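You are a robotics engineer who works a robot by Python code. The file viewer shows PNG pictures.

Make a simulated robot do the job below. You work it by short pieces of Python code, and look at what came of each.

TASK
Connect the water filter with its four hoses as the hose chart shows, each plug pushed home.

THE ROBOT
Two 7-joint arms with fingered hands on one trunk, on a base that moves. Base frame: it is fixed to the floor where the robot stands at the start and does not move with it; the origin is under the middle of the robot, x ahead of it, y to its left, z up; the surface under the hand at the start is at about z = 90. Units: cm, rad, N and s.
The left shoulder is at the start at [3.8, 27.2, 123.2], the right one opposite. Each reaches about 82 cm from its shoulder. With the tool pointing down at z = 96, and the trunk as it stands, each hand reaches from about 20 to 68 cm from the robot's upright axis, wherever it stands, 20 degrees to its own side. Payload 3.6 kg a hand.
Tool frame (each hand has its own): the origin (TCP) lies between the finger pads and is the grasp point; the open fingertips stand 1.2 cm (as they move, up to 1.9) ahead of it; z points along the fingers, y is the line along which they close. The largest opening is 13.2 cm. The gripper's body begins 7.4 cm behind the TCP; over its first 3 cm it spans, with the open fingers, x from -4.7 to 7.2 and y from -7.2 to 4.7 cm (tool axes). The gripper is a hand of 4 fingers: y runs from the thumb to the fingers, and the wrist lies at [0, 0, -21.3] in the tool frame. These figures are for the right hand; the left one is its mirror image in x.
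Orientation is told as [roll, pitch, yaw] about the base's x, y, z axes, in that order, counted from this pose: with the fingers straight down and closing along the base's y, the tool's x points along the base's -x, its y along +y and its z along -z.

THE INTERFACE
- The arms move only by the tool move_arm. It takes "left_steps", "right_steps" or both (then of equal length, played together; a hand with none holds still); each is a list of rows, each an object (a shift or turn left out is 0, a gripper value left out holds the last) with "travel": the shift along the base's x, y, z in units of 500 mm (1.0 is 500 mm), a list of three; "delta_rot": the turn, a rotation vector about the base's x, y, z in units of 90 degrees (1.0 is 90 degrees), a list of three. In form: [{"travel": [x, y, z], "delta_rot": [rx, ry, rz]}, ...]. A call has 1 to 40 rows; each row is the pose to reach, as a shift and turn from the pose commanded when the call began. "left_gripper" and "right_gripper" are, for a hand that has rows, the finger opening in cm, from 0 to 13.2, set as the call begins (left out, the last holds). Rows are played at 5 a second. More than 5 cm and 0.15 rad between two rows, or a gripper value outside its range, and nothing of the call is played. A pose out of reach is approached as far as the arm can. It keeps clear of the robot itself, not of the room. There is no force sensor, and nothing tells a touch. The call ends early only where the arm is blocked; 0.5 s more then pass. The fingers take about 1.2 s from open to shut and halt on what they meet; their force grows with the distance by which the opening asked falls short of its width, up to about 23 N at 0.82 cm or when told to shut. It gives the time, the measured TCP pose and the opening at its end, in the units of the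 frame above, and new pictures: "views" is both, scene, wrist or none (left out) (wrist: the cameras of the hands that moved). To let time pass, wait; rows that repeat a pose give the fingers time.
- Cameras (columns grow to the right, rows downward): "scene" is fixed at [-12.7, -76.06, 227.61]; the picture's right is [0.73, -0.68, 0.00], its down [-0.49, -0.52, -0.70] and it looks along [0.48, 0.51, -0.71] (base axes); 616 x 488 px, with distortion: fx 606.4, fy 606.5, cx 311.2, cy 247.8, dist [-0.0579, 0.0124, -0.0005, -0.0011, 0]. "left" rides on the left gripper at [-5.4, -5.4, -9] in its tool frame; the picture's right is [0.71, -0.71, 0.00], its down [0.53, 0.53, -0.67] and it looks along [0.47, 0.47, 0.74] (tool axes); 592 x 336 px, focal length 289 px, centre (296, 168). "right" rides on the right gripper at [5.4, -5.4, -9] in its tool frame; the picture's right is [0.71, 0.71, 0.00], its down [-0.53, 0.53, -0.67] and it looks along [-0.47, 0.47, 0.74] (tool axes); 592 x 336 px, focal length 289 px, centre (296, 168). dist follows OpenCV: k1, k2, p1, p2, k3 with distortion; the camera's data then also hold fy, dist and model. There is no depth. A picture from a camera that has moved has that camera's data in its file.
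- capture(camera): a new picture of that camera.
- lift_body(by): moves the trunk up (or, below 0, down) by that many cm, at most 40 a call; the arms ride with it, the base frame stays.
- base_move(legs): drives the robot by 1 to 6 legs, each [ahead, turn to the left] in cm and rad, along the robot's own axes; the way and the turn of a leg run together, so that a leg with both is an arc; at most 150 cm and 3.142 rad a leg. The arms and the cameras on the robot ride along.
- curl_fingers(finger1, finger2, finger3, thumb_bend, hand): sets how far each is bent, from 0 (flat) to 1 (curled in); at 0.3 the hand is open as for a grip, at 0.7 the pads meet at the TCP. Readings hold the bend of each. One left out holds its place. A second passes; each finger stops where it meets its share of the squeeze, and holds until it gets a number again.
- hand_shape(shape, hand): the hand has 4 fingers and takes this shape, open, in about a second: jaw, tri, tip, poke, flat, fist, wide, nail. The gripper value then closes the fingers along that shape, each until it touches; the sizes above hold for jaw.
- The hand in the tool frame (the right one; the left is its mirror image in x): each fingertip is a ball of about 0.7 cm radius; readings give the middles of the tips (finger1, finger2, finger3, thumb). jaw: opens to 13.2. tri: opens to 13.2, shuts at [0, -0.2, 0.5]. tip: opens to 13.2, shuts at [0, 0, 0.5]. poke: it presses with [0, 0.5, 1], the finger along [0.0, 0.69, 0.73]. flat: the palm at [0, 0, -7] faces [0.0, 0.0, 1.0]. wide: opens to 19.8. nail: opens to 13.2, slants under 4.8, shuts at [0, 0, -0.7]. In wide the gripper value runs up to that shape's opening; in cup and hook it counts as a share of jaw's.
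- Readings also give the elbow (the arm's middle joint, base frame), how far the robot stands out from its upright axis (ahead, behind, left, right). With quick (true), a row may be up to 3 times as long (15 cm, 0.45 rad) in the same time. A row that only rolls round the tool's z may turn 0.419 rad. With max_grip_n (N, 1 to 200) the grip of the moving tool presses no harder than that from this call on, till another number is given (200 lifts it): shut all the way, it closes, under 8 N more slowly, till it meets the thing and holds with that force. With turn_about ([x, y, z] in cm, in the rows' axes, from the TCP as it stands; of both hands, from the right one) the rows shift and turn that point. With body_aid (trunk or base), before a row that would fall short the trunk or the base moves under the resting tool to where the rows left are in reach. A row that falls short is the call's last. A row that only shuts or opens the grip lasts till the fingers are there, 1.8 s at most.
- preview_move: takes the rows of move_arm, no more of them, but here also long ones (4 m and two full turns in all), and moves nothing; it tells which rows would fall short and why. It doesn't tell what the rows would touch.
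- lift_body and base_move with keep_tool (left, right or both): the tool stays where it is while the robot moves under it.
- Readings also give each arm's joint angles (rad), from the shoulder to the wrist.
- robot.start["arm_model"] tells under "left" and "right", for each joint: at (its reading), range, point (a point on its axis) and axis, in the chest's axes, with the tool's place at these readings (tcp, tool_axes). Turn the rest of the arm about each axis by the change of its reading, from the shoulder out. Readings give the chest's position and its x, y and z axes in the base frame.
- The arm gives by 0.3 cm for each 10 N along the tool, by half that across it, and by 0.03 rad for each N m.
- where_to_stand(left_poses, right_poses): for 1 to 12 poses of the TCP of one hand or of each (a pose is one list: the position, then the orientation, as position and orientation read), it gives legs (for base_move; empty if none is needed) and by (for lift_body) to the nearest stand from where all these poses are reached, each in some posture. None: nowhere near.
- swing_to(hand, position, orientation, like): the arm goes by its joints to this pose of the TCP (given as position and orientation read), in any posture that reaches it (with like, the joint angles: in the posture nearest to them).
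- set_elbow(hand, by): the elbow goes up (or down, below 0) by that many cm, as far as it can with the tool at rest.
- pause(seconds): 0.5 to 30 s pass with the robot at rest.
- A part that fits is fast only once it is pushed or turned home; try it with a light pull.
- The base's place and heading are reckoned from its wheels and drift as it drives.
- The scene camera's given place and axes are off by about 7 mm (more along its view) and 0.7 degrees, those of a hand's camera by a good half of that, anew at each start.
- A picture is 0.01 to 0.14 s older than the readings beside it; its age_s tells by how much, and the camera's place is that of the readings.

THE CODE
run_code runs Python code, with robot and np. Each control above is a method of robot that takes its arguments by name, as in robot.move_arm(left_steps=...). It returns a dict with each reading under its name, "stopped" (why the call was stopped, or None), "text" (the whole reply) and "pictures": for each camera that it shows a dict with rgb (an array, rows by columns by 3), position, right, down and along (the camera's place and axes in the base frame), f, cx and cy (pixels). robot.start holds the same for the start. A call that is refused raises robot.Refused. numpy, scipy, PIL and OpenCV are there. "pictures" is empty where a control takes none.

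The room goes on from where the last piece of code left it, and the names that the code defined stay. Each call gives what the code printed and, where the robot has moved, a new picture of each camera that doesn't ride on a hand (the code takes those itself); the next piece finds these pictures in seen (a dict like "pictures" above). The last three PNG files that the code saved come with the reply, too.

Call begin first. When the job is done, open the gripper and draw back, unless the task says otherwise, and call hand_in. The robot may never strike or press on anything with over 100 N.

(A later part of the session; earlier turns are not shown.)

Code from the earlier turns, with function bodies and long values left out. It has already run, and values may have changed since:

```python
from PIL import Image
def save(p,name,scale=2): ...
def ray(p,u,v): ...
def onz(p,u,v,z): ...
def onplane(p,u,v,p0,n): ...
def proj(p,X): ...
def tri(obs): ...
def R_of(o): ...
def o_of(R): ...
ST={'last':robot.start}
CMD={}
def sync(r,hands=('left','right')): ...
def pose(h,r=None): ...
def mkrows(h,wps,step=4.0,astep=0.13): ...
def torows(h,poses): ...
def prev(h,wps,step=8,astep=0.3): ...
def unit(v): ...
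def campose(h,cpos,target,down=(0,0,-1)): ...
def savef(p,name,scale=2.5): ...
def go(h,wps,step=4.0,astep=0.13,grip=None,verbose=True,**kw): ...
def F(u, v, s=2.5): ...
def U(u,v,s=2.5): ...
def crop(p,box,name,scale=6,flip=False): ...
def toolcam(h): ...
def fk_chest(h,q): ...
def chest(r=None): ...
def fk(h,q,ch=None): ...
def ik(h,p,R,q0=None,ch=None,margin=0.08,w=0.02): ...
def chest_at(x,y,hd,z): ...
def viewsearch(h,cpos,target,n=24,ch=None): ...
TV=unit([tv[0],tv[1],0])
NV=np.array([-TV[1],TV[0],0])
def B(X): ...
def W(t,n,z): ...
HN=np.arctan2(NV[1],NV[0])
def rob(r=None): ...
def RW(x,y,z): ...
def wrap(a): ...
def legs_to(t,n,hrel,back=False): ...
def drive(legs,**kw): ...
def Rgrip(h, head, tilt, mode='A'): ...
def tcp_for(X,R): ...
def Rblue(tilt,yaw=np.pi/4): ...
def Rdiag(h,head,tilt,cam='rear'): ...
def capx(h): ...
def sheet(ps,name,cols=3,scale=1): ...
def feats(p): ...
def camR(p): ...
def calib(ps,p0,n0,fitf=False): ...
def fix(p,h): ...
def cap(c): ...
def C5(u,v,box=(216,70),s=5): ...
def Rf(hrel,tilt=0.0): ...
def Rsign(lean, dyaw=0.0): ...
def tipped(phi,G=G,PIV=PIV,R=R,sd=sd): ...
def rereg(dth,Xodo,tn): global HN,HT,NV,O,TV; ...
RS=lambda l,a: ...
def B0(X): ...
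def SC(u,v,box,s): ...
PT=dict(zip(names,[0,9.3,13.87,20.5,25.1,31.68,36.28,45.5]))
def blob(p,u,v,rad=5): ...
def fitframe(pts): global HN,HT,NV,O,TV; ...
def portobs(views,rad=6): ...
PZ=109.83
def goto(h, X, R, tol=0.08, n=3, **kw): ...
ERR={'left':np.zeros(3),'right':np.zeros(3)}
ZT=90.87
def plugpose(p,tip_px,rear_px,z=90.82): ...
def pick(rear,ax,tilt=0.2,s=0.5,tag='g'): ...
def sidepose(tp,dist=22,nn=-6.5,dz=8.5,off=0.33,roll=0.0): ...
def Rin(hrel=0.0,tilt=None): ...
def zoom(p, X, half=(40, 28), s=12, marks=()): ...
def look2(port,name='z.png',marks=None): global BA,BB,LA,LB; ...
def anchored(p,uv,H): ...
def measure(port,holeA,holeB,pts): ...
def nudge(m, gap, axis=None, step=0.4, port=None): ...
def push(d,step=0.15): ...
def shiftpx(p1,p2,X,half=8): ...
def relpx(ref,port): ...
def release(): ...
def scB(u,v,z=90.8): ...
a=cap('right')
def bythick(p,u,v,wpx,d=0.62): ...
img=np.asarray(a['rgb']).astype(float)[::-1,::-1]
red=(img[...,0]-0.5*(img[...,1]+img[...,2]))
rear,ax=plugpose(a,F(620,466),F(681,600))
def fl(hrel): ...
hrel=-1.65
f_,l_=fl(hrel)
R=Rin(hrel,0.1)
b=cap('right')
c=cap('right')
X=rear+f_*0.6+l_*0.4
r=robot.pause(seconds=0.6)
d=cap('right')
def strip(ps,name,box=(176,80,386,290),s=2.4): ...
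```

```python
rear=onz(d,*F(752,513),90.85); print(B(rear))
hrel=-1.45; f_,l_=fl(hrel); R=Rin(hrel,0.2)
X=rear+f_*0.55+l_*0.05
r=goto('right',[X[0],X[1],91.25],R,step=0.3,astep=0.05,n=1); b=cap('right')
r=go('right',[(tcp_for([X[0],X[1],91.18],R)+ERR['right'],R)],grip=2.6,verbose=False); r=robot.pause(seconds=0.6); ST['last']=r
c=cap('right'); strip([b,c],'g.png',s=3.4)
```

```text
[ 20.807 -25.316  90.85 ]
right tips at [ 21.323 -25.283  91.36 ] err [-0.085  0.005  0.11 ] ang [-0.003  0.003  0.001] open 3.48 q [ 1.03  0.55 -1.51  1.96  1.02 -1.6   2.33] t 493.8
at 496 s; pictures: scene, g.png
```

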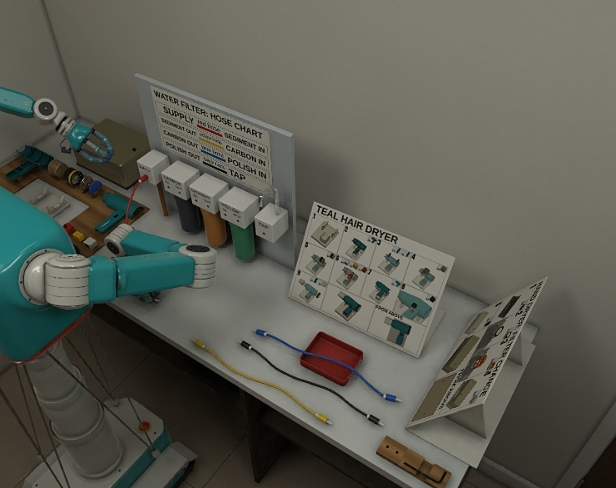

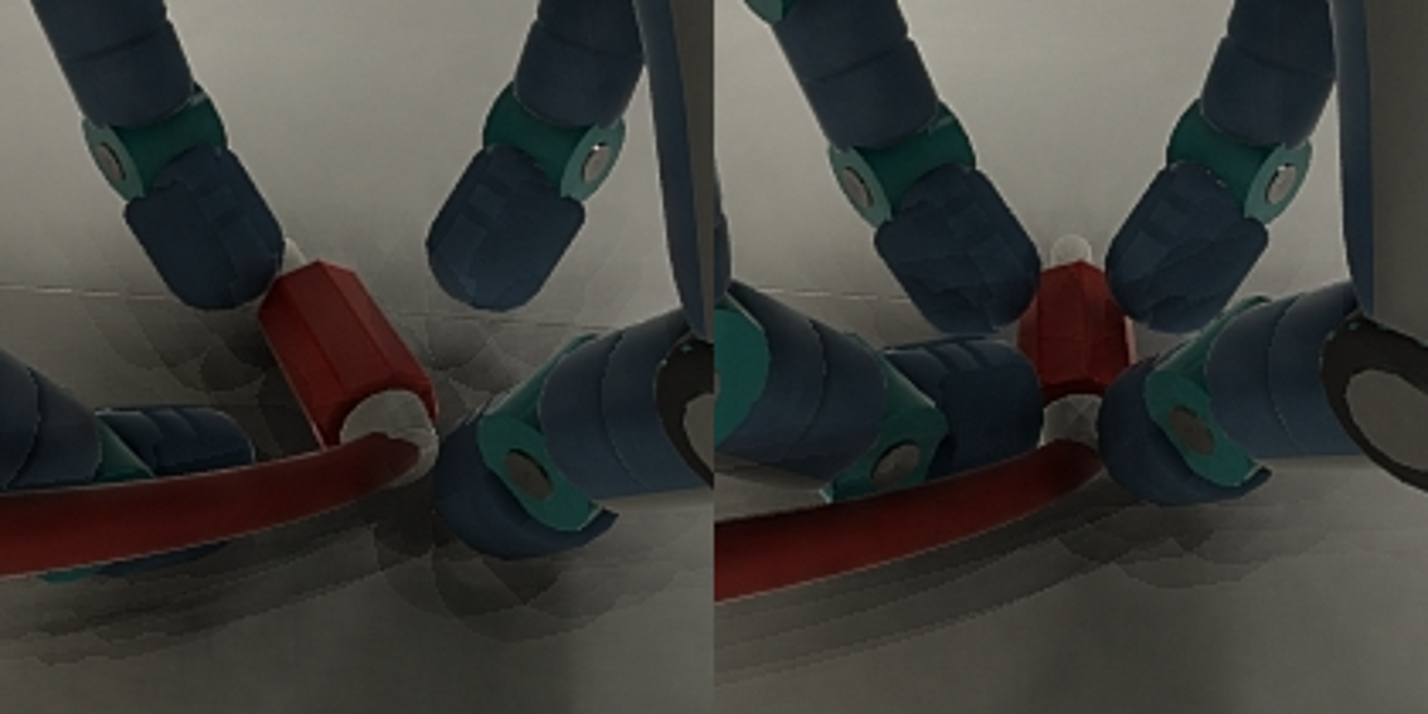

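```python
def ST2(x,y,k=0,box=(176,80,386,290),s=3.4): 
    x-=k*(box[2]-box[0])*s; return (591-(box[0]+(x+.5)/s-.5),335-(box[1]+(y+.5)/s-.5))
rear=onz(c,*ST2(1075,455,1),90.85); print(B(rear),(X-rear)@f_)
hrel=-2.0; f_,l_=fl(hrel); R=Rin(hrel,0.2)
X=rear+f_*1.0
print(ik('right',tcp_for([X[0],X[1],91.2],R),R))
r=go('right',[(tcp_for([X[0],X[1],91.25],R)+ERR['right'],R)],astep=0.06); b=cap('right')
r=go('right',[(None,None)],grip=3.4); r=robot.pause(seconds=0.6); ST['last']=r
c=cap('right'); strip([b,c],'g.png',s=3.4)
```

```text
[ 19.971 -25.523  90.85 ] 1.404941684041348
(array([ 0.945,  0.524, -1.394,  1.896,  1.074, -1.652,  2.764]), np.float64(1.0830246106709244e-05))
right at [24.31 40.05 91.88] err [ 0.153  0.073 -0.015] [ 0.     0.    -0.001] open 2.65 q [ 0.949  0.529 -1.391  1.915  1.08  -1.66   2.775] t 497.9
right at [24.32 40.04 91.87] err [ 0.163  0.063 -0.025] [0.    0.    0.001] open 3.44 q [ 0.949  0.529 -1.393  1.915  1.08  -1.66   2.773] t 498.6
at 499 s; pictures: scene, g.png
```

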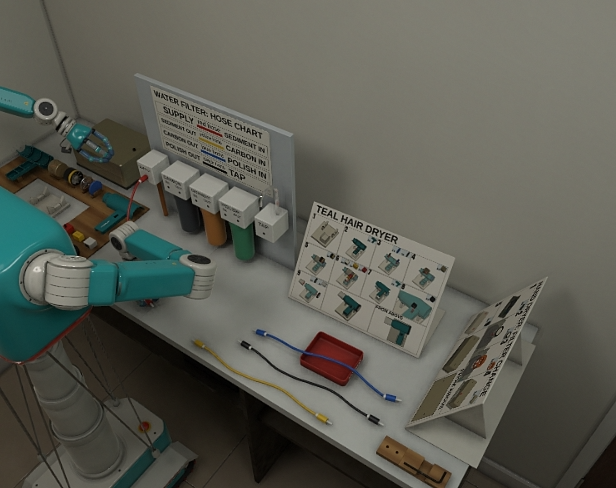

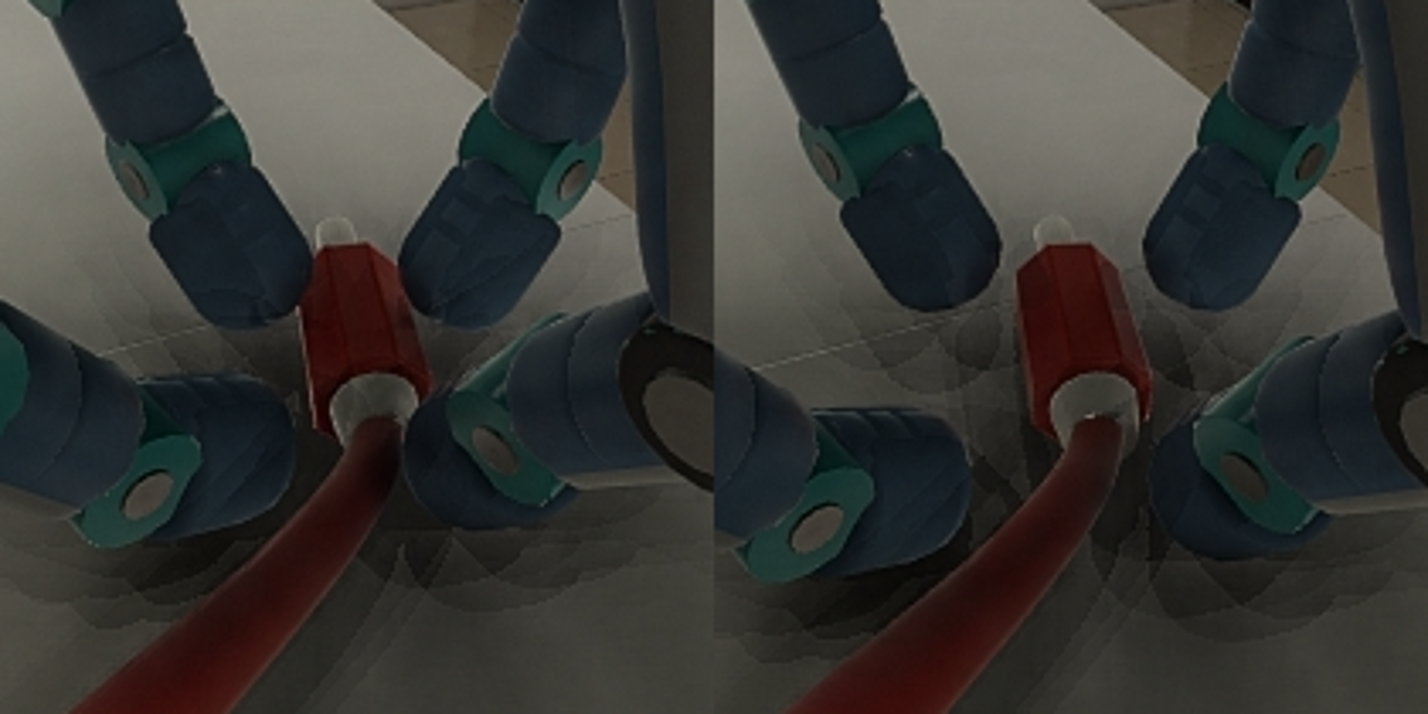

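```python
rear=onz(c,*ST2(1098,428,1),90.85); print(B(rear))
hrel=-1.93; f_,l_=fl(hrel)
def closeon(rear,hrel,tilt=0.2,s=0.5,lift=3.0,tag='g'):
    f_,l_=fl(hrel); R=Rin(hrel,tilt); X=rear+f_*s
    goto('right',[X[0],X[1],ZT+1.7*np.sin(tilt)+0.03],R,step=0.4,n=1,astep=0.05); a=cap('right')
    go('right',[(tcp_for([X[0],X[1],ZT+0.6*np.sin(tilt)],R)+ERR['right'],R)],step=0.04,grip=0,verbose=False)
    r=robot.pause(seconds=1.2); ST['last']=r; print(r['right_fingertips']); b=cap('right')
    r=go('right',[(tcp_for([X[0],X[1],91+lift],R)+ERR['right'],R)],step=0.7); print(r['right_fingertips']); c=cap('right')
    strip([a,b,c],tag+'.png',box=(196,90,366,270),s=3); return R
R=closeon(rear,hrel)
```

```text
[ 19.912 -25.974  90.85 ]
right tips at [ 20.513 -26.186  91.31 ] err [-0.002 -0.137  0.072] ang [-0.001  0.003 -0.002] open 3.48 q [ 0.96  0.51 -1.4   1.91  1.08 -1.66  2.72] t 500.6
[[0.7, -0.03, 0.42], [-0.05, 1.52, 0.62], [-1.63, 0.07, 0.62], [0.0, -1.11, 0.46]]
right at [24.23 40.58 94.61] err [ 0.299  0.188 -0.132] [-0.001  0.003 -0.001] open 1.09 q [ 0.991  0.529 -1.36   1.969  1.127 -1.714  2.752] t 505.8
[[0.7, -0.03, 0.42], [-0.08, 1.47, 0.53], [-1.65, 0.03, 0.59], [0.0, -1.11, 0.46]]
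at 506 s; pictures: scene, g.png
```

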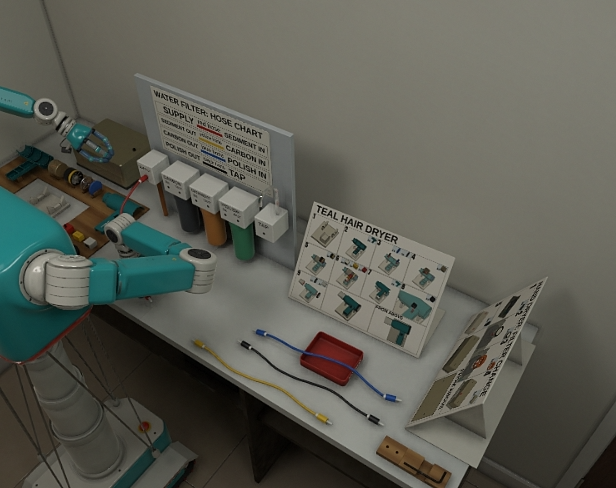

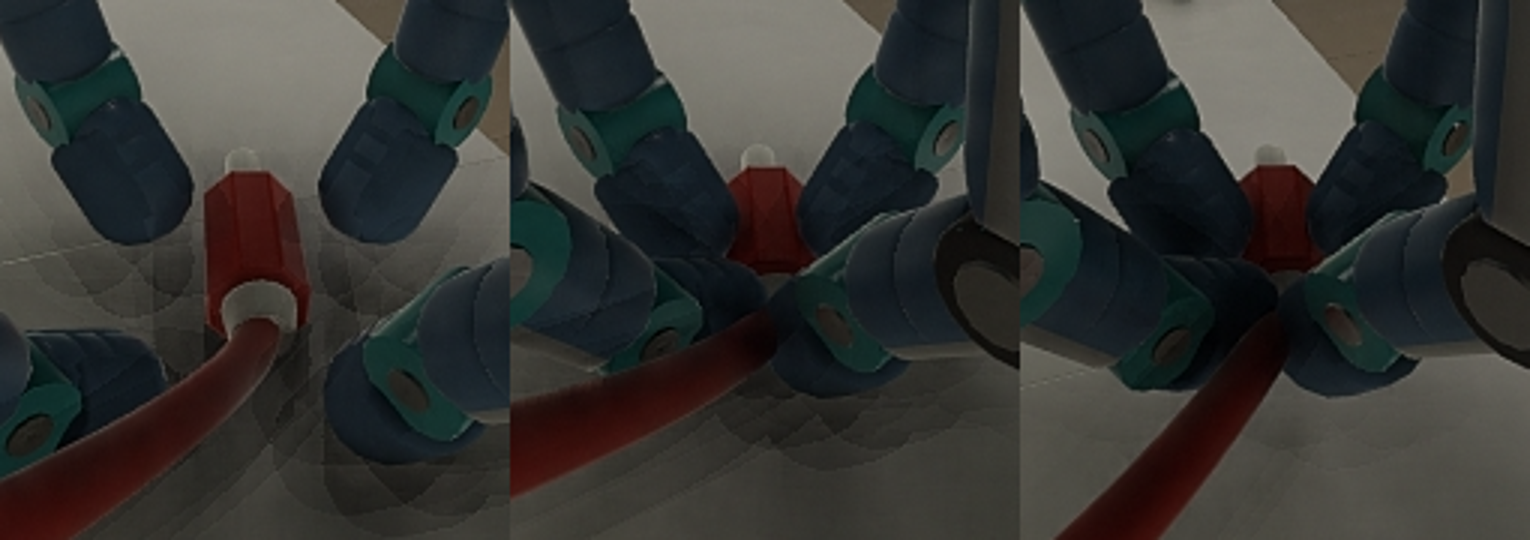

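```python
port='SIN'; tp_=PT[port]
wp=[(tcp_for(W(22,-25,102),Rin(-1.6)),Rin(-1.6)),(tcp_for(W(23,-19,108),Rin(-0.8)),Rin(-0.8)),(tcp_for(W(tp_,-10,110.3),Rin(0,0.25)),Rin(0,0.25))]
r=go('right',wp,step=1.3,astep=0.08); print(r['right_fingertips'])
p,R_=sidepose(tp_,dist=21,nn=-10,dz=7); r=go('left',[((CMD['left'][0]+p)/2+[0,0,3],R_),(p,R_)],step=2.5)
r=goto('right',W(tp_,-5.6,PZ+0.25),Rin(0,0.25),step=1)
look2(port); savef(LB,'l.png',2)
```

```text
right at [ 40.12  44.26 110.58] err [ 0.365  0.152 -0.204] [ 0.002 -0.001 -0.001] open 1.1 q [ 1.419  0.773 -1.288  1.888  1.311 -1.471  0.62 ] t 511.8
[[0.64, 0.04, 0.49], [-0.08, 1.47, 0.53], [-1.65, -0.04, 0.62], [0.03, -1.15, 0.5]]
left at [ 42.4   55.39 116.87] err [ 0.381  0.295 -0.017] [ 0.003 -0.003 -0.003] open 0.37 q [ 1.998  0.681 -2.091  1.74  -0.316  0.051  1.567] t 514.3
right tips at [ 20.533  -5.645 110.036] err [-0.043 -0.018 -0.044] ang [ 0.005 -0.001 -0.   ] open 1.1 q [ 1.42  0.73 -1.28  1.72  1.32 -1.44  0.49] t 517.0
at 518 s; pictures: scene, z.png, l.png
```

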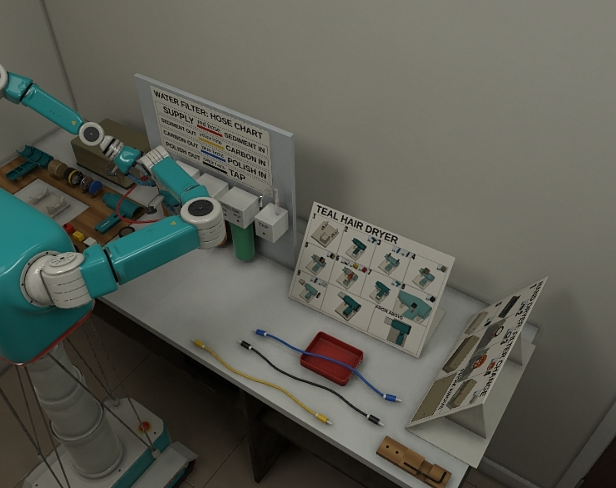

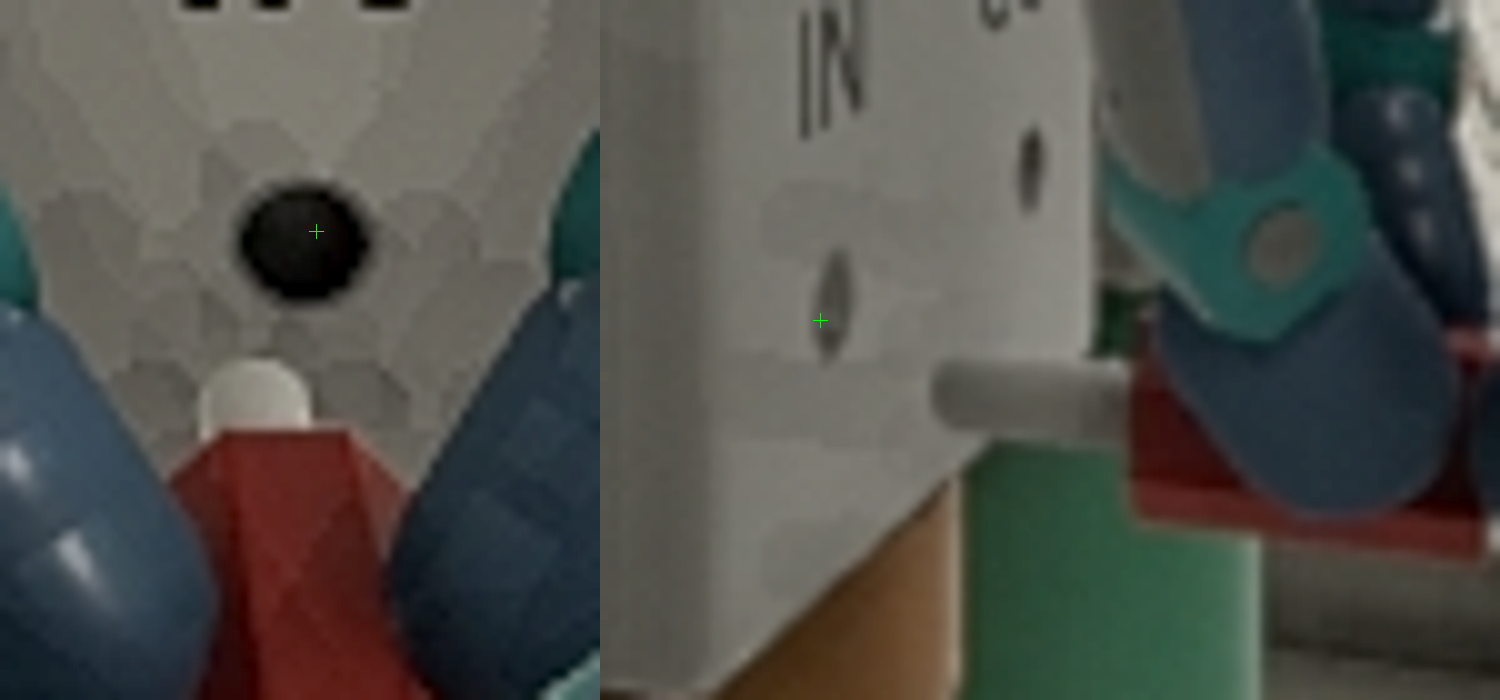

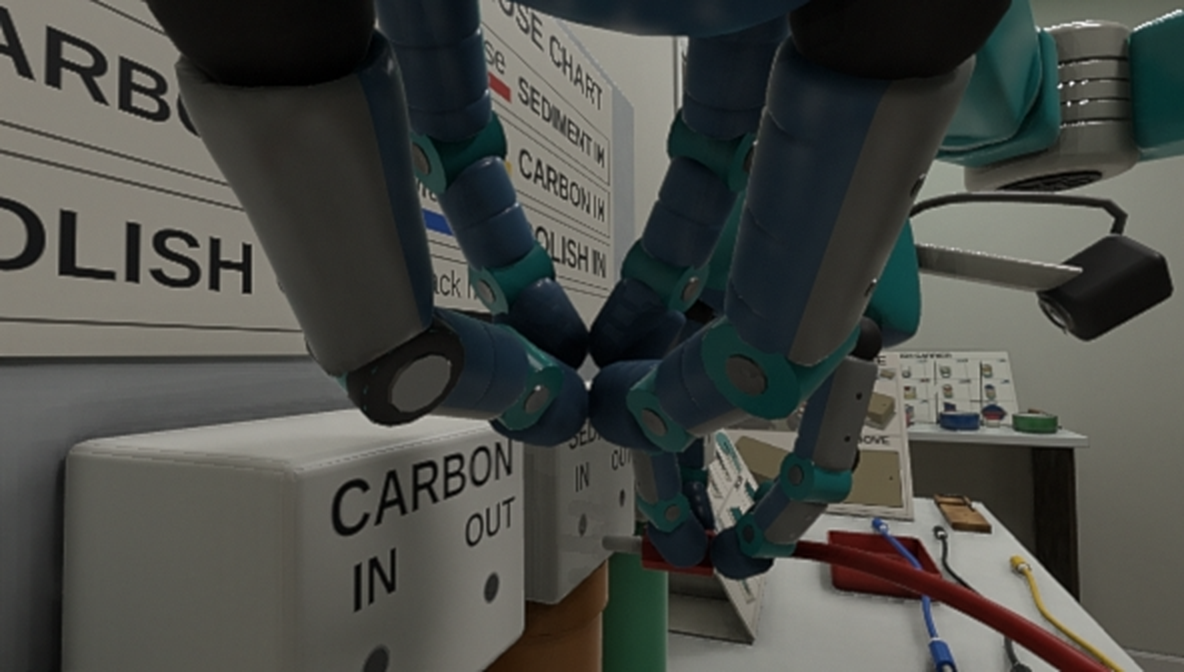

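```python
m=measure('SIN',(304,242),(833,305),dict(tip=((255,400),(931,392)),base=((288,555),(1135,402))))
print(m)
```

```text
tip t,n,z from hole [-0.26 -0.95 -0.49] | full tri [-0.26 -0.96 -0.51] [0.02 0.02]
base t,n,z from hole [-0.01 -2.53 -0.45] | full tri [-0.   -2.56 -0.5 ] [0.06 0.06]
{'tip': array([-0.259, -0.949, -0.493]), 'base': array([-0.009, -2.532, -0.445])}
at 518 s; pictures: none, as the robot has not moved
```

```python
nudge(m['tip'],0.45,axis=[-0.14,1,-0.02],port='SIN')
look2('SIN')
```

```text
right at [ 44.41  45.69 111.01] err [ 0.317  0.21  -0.028] [0.001 0.003 0.002] open 1.1 q [ 1.442  0.696 -1.285  1.688  1.299 -1.485  0.632] t 519.1
at 520 s; pictures: scene, z.png
```

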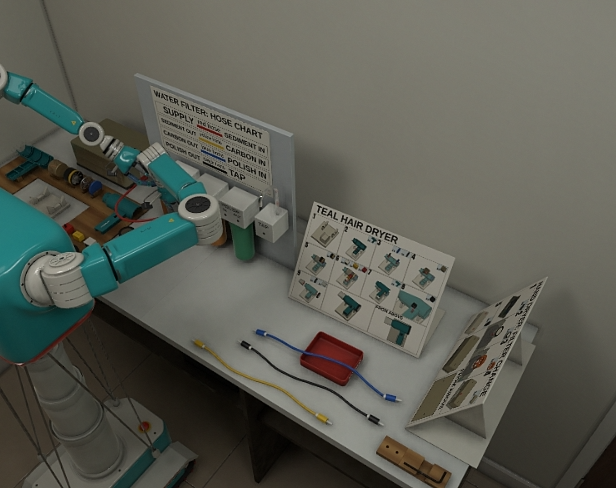

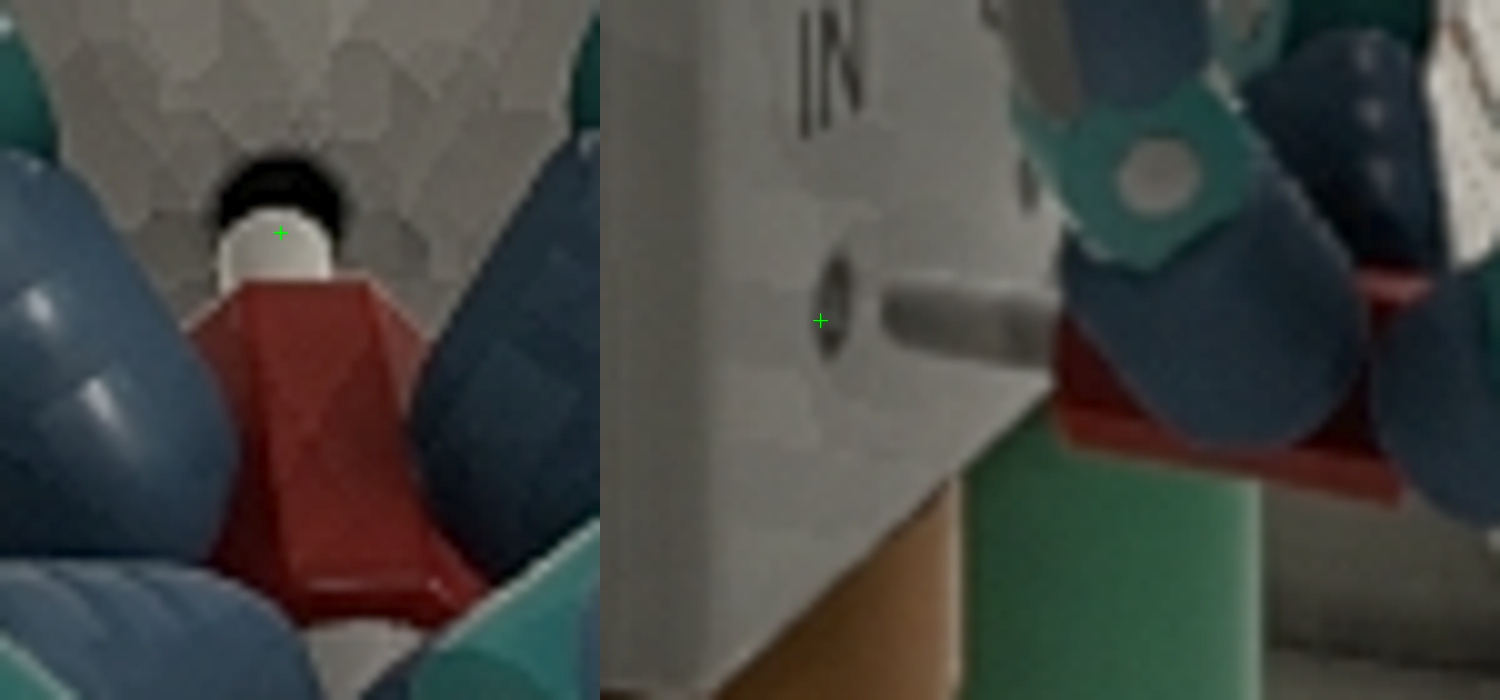

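```python
m=measure('SIN',(281,212),(833,307),dict(tip=((275,262),(887,315)),base=((300,410),(1075,338)),top0=((304,283),(1075,262)),top1=((365,583),(1430,285))))
```

```text
tip t,n,z from hole [-0.08 -0.5   0.02] | full tri [-0.08 -0.52 -0.01] [0.03 0.03]
base t,n,z from hole [-0.08 -2.08  0.02] | full tri [-0.09 -2.1  -0.03] [0.06 0.06]
top0 t,n,z from hole [-0.05 -2.06  0.59] | full tri [-0.04 -2.06  0.61] [0.02 0.02]
top1 t,n,z from hole [-0.04 -4.82  0.72] | full tri [-0.04 -4.84  0.69] [0.04 0.04]
at 520 s; pictures: none, as the robot has not moved
```

```python
nudge(m['tip'],0.2,port='SIN')
p0,R0_=CMD['right']; e0=pose('right')[0]-p0
for d in (0.7,0.4,0.4):
    r=push(d)
look2('SIN')
```

```text
right at [ 44.79  45.63 110.84] err [ 0.385  0.155 -0.182] [0.001 0.003 0.002] open 1.1 q [ 1.44   0.695 -1.285  1.676  1.299 -1.484  0.623] t 520.2
cmd adv 0.7 lag t,n,z [-0.01 -0.15  0.11] ang [0.001 0.004 0.001] [[0.68, -0.03, 0.49], [-0.08, 1.47, 0.53], [-1.65, -0.04, 0.62], [0.01, -1.09, 0.49]]
cmd adv 1.1 lag t,n,z [ 0.05 -0.39  0.05] ang [0.001 0.004 0.001] [[0.68, 0.02, 0.42], [-0.08, 1.47, 0.53], [-1.65, -0.04, 0.62], [0.01, -1.09, 0.49]]
cmd adv 1.5 lag t,n,z [ 0.   -0.39  0.04] ang [-0.003  0.004  0.   ] [[0.68, 0.02, 0.42], [-0.01, 1.31, 0.44], [-1.65, -0.04, 0.62], [0.01, -1.09, 0.49]]
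at 523 s; pictures: scene, z.png
```

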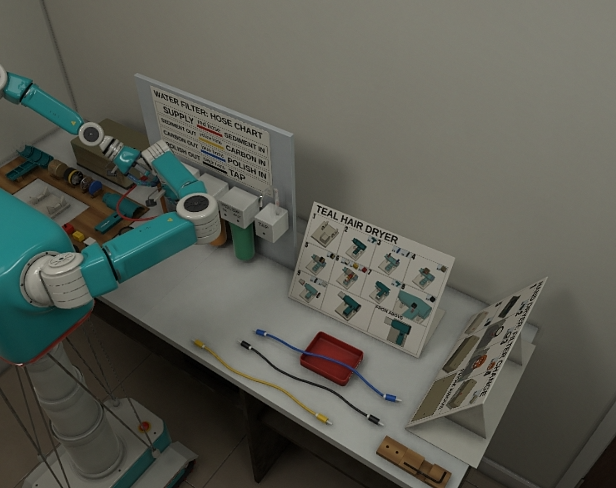

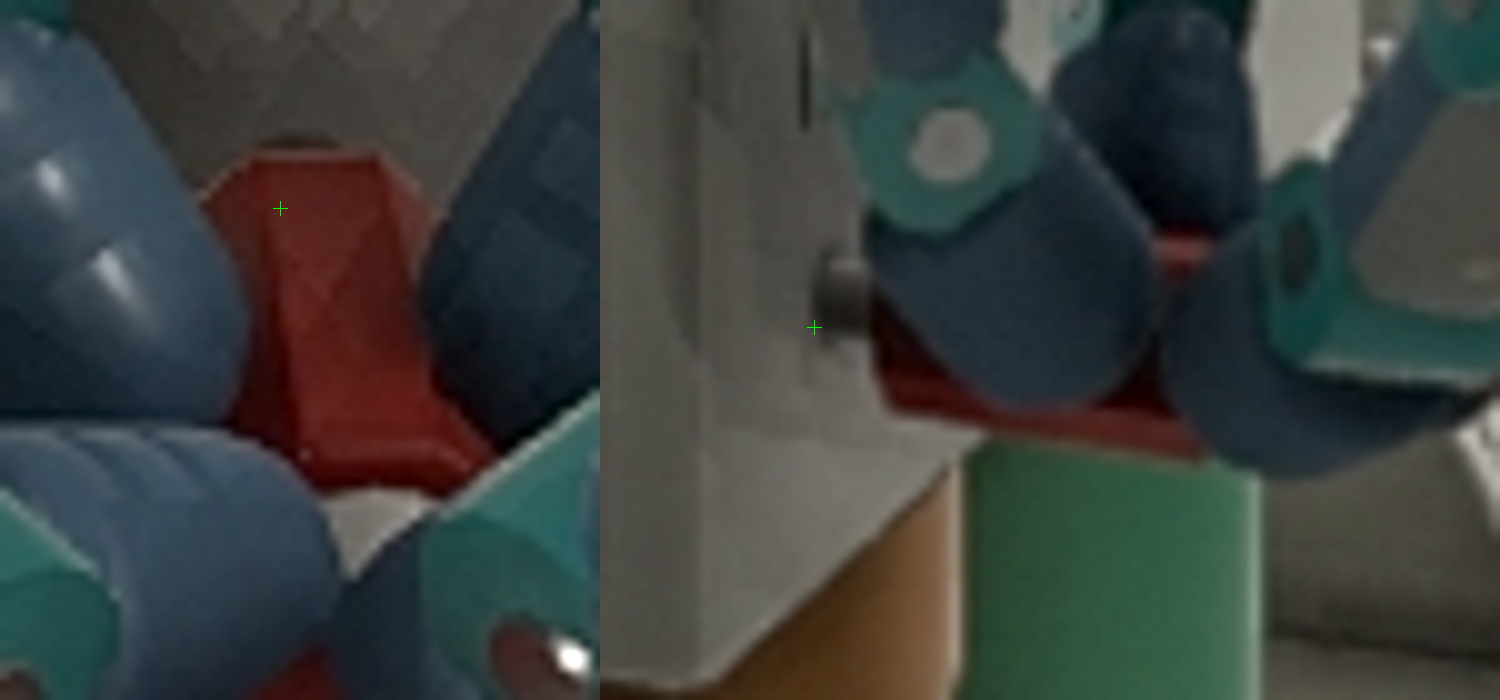

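```python
ref=LB
for d in (0.4,0.3,0.3,0.25):
    r=push(d); relpx(ref,'SIN')
look2('SIN')
```

```text
cmd adv 1.9 lag t,n,z [-0.09 -0.55  0.05] ang [-0.003  0.009  0.002] [[0.68, 0.02, 0.42], [-0.01, 1.31, 0.44], [-1.65, -0.04, 0.62], [0.01, -1.09, 0.49]]
   plug [3.4 0.2] 0.98 box [ 0.8 -0.4] 0.99 plug-box [2.6 0.6]
cmd adv 2.2 lag t,n,z [ 0.03 -0.85  0.17] ang [-0.003  0.011  0.003] [[0.68, 0.02, 0.42], [-0.01, 1.31, 0.44], [-1.65, -0.04, 0.62], [0.01, -1.09, 0.49]]
   plug [6.8 1.4] 0.87 box [ 0.8 -0.4] 0.99 plug-box [6.  1.8]
cmd adv 2.5 lag t,n,z [-0.11 -0.63  0.13] ang [-0.002  0.01   0.002] [[0.68, 0.02, 0.42], [-0.01, 1.31, 0.44], [-1.65, -0.04, 0.62], [0.01, -1.09, 0.49]]
   plug [10.   1.4] 0.85 box [ 1.2 -0.6] 0.99 plug-box [8.8 2. ]
cmd adv 2.75 lag t,n,z [-0.11 -0.87  0.13] ang [-0.003  0.011 -0.002] [[0.68, 0.02, 0.42], [-0.01, 1.31, 0.44], [-1.65, -0.04, 0.62], [0.01, -1.09, 0.49]]
   plug [10.   1.2] 0.76 box [ 2. -1.] 0.99 plug-box [8.  2.2]
at 528 s; pictures: scene, z.png
```

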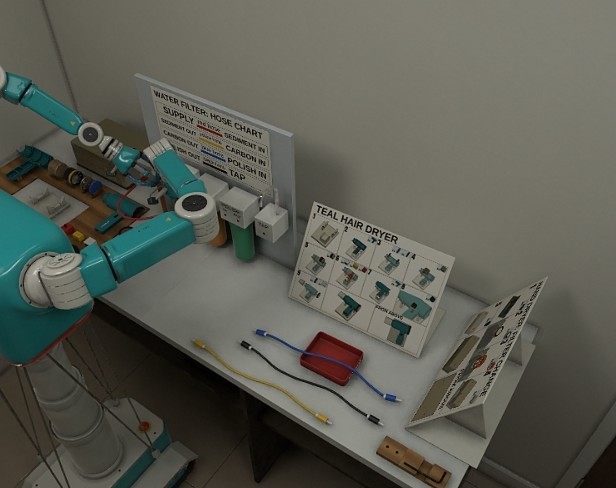

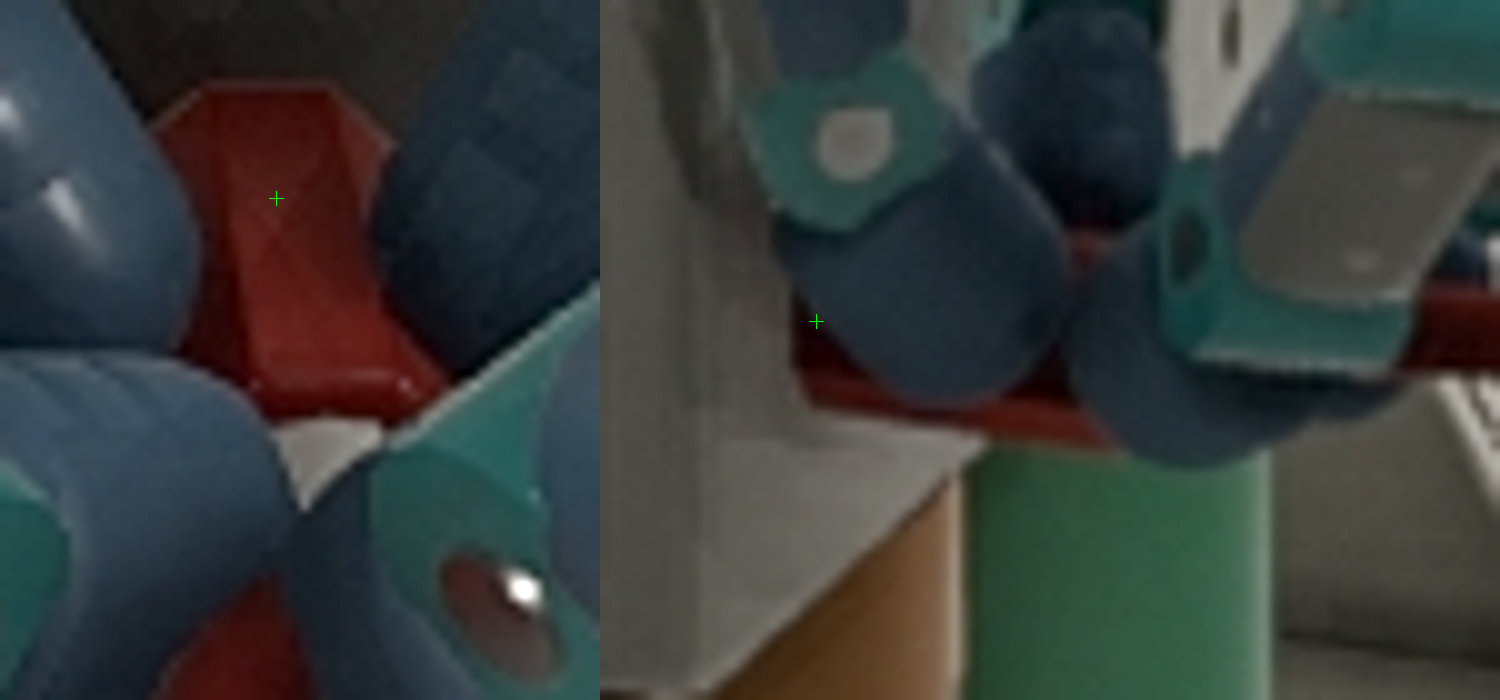

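```python
ref=LB
for d in (-0.8,-0.35,-0.3):
    r=push(d); relpx(ref,'SIN')
look2('SIN')
```

```text
cmd adv 1.95 lag t,n,z [-0.11 -0.08  0.12] ang [-0.001  0.002  0.001] [[0.68, 0.02, 0.42], [-0.01, 1.31, 0.44], [-1.65, -0.04, 0.62], [0.01, -1.09, 0.49]]
   plug [-4.   1.4] 0.95 box [-2.8  1.2] 0.99 plug-box [-1.2  0.2]
cmd adv 1.6 lag t,n,z [-0.1   0.24  0.11] ang [-0.    -0.002  0.001] [[0.68, 0.02, 0.42], [-0.01, 1.31, 0.44], [-1.65, -0.04, 0.62], [0.01, -1.09, 0.49]]
   plug [-5.2  1. ] 0.96 box [-3.4  1. ] 0.98 plug-box [-1.8  0. ]
cmd adv 1.3 lag t,n,z [-0.1   0.52  0.08] ang [ 0.002 -0.005  0.002] [[0.68, 0.02, 0.42], [-0.01, 1.31, 0.44], [-1.65, -0.04, 0.62], [0.01, -1.09, 0.49]]
   plug [-6.6  1. ] 0.96 box [-4.   1.2] 0.99 plug-box [-2.6 -0.2]
at 534 s; pictures: scene, z.png
```

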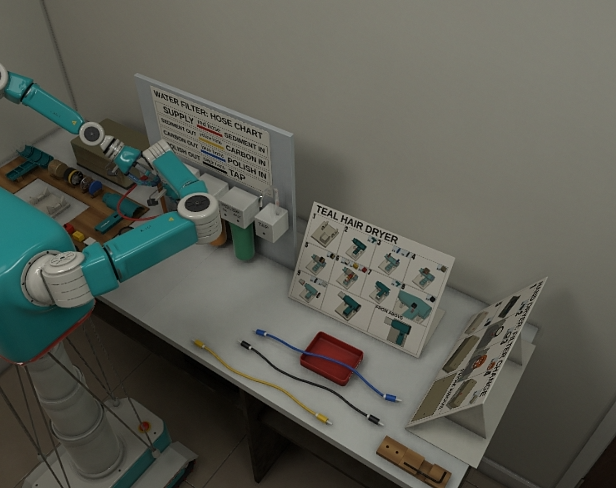

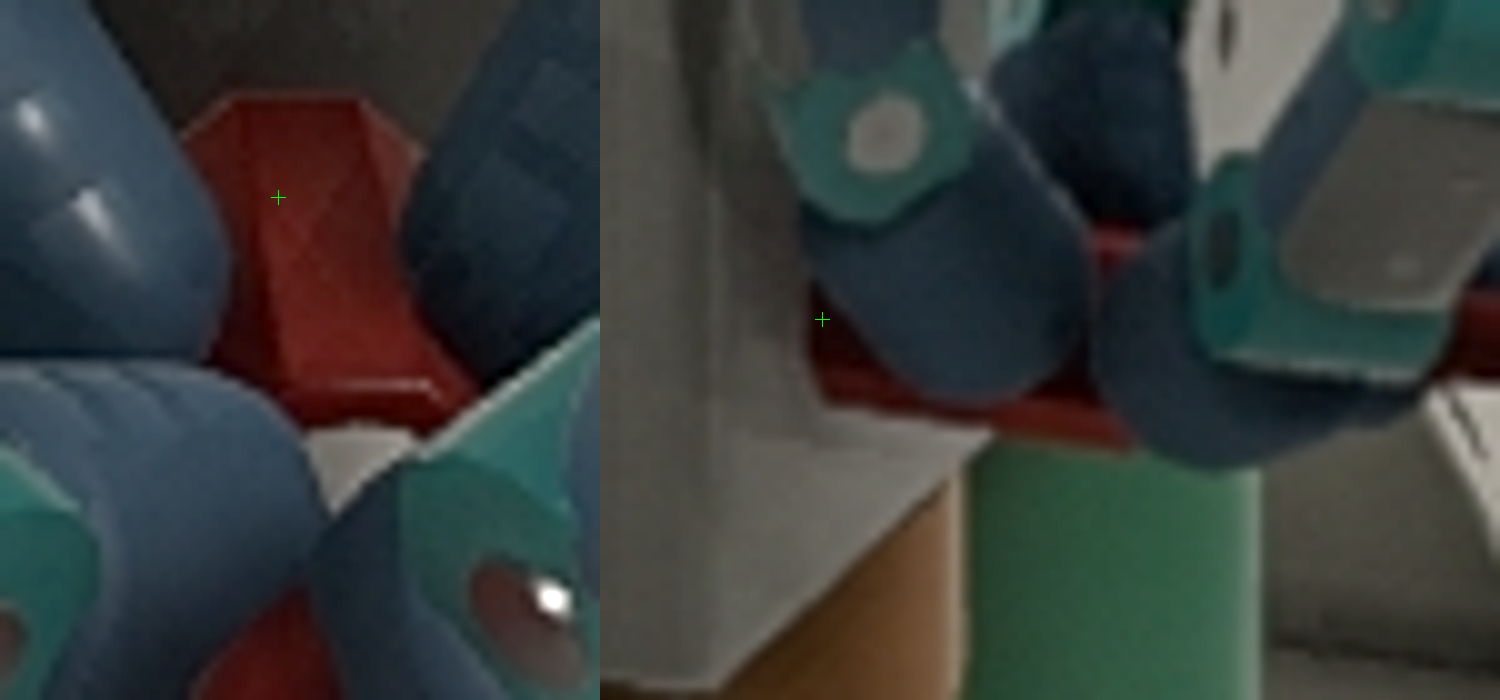

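```python
release()
look2('SIN')
save(LB,'l.png'); savef(LA,'r.png')
```

```text
right at [ 42.5   44.91 117.86] err [ 0.28  -0.039 -0.162] [0.    0.002 0.   ] open 3.5 q [ 1.536  0.754 -1.208  1.765  1.415 -1.592  0.66 ] t 539.3
at 540 s; pictures: scene, z.png, l.png, r.png
```

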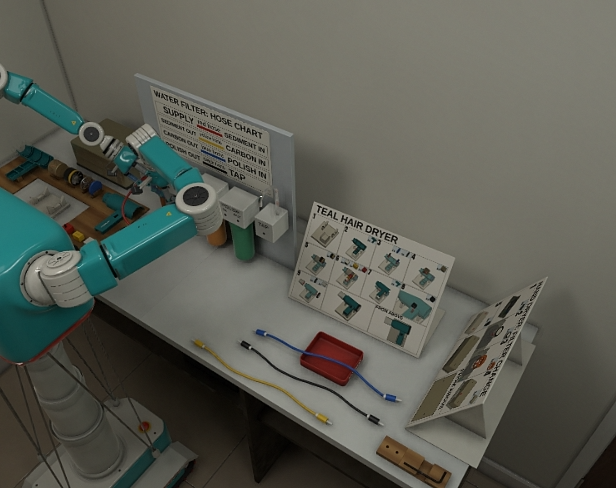

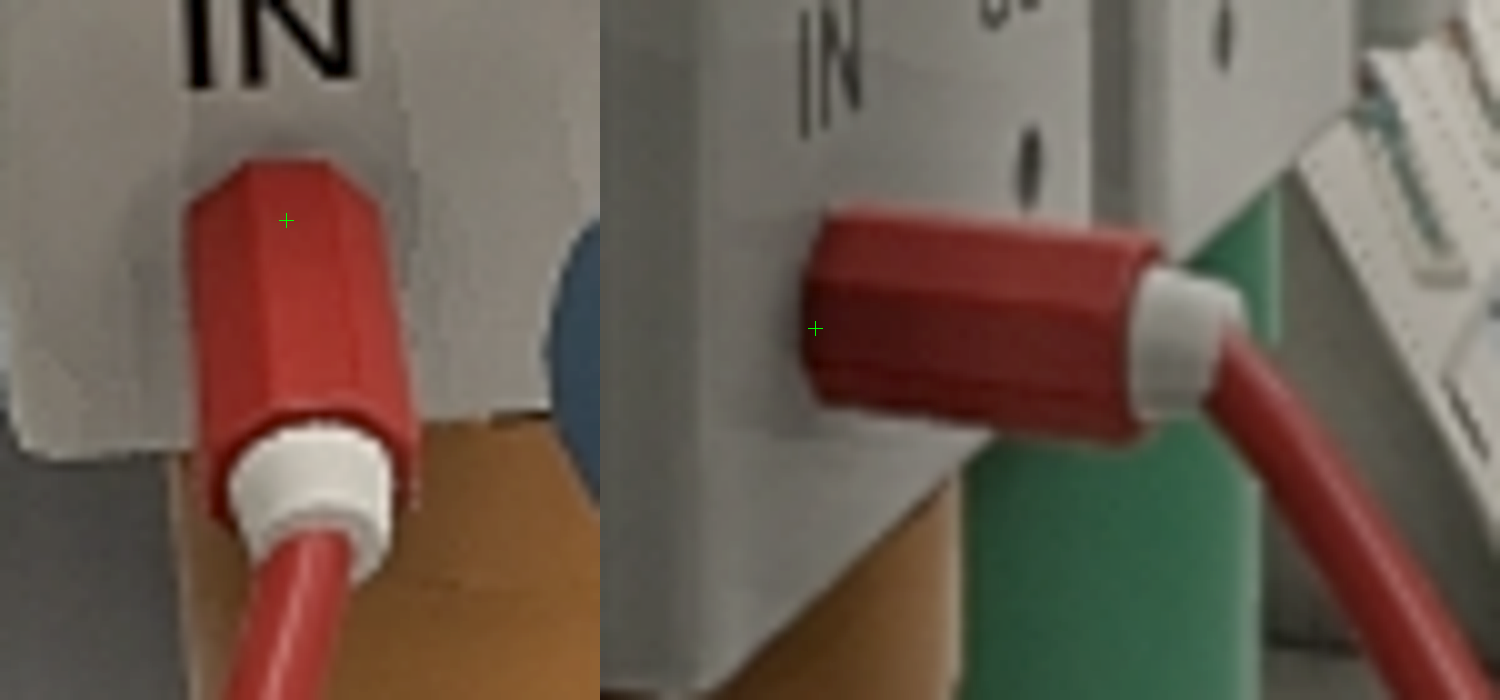

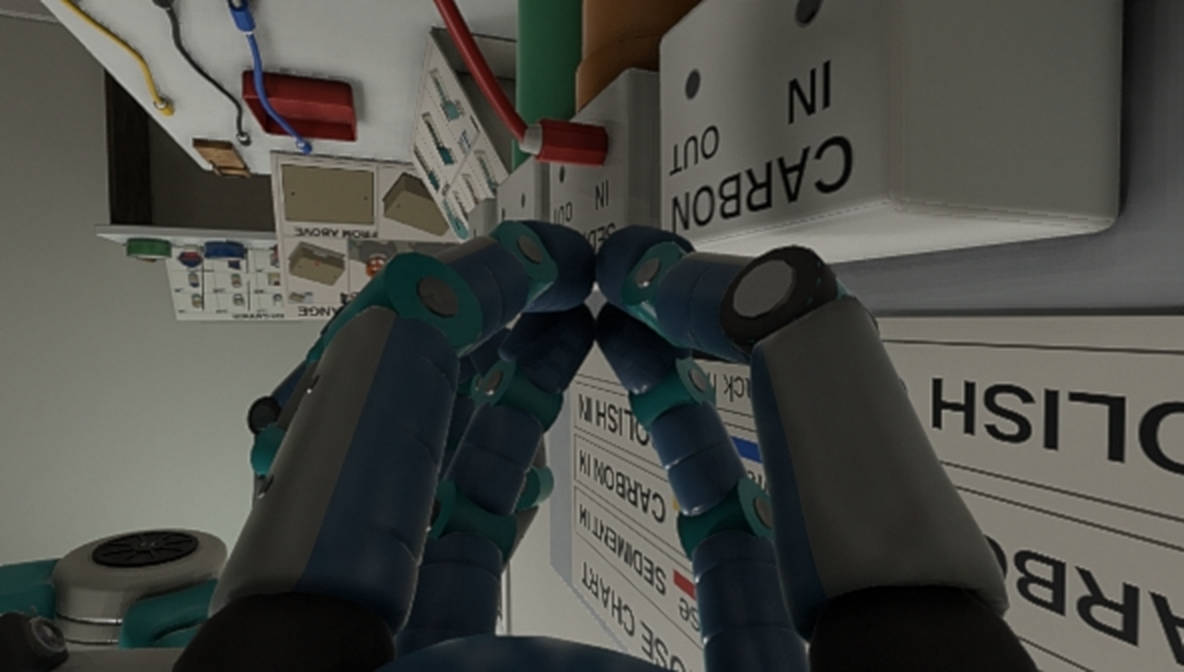

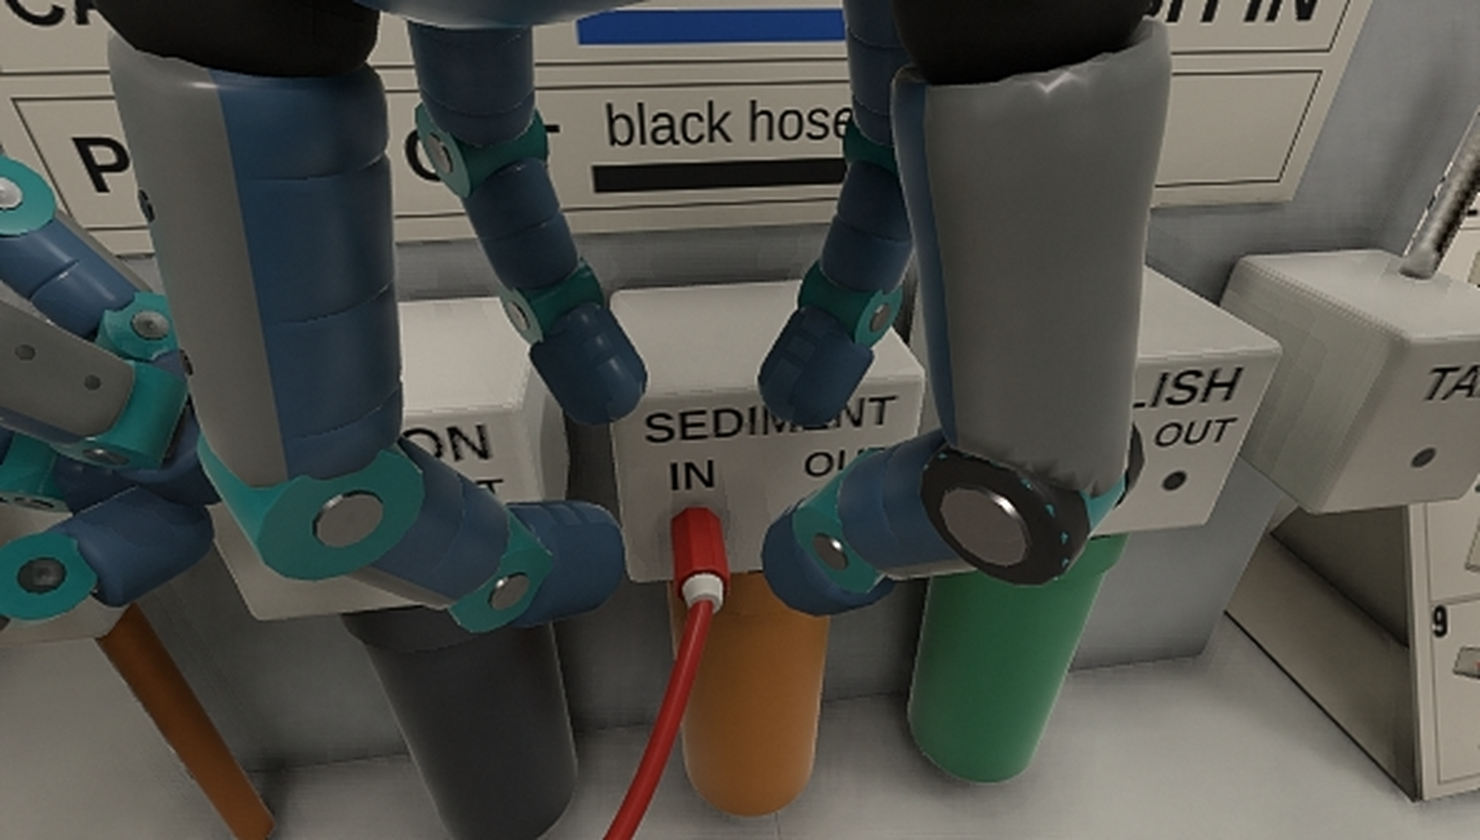

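```python
print(B(pose('left')[0]), B(pose('right')[0]), rob() if 'rob' in globals() else None)
pl,Rl=CMD['left']
go('left',[(pl+[0,0,4],Rl),(pl-NV*6-TV*10+[0,0,8],Rl)],step=2.5)
go('right',[(tcp_for(W(20,-18,120),Rin(0,0.2)),Rin(0,0.2)),(tcp_for(W(18,-26,116),Rin(0,0.1)),Rin(0,0.1))],step=2.5,grip=6)
a=cap('right'); savef(a,'r.png')
```

```text
[ 10.213  -4.806 116.79 ] [ 20.402  -7.26  117.87 ] [-7.55  45.6    0.223]
left at [ 34.31  63.58 124.72] err [ 0.465  0.168 -0.167] [ 0.002 -0.005 -0.001] open 0.37 q [ 2.248  1.082 -2.218  2.093 -0.311  0.148  1.525] t 541.7
right at [ 24.09  42.74 116.14] err [ 0.41  -0.096 -0.358] [ 0.003  0.    -0.   ] open 5.88 q [ 1.531  0.75  -1.159  2.29   1.623 -1.627  1.058] t 544.0
at 544 s; pictures: scene, r.png
```

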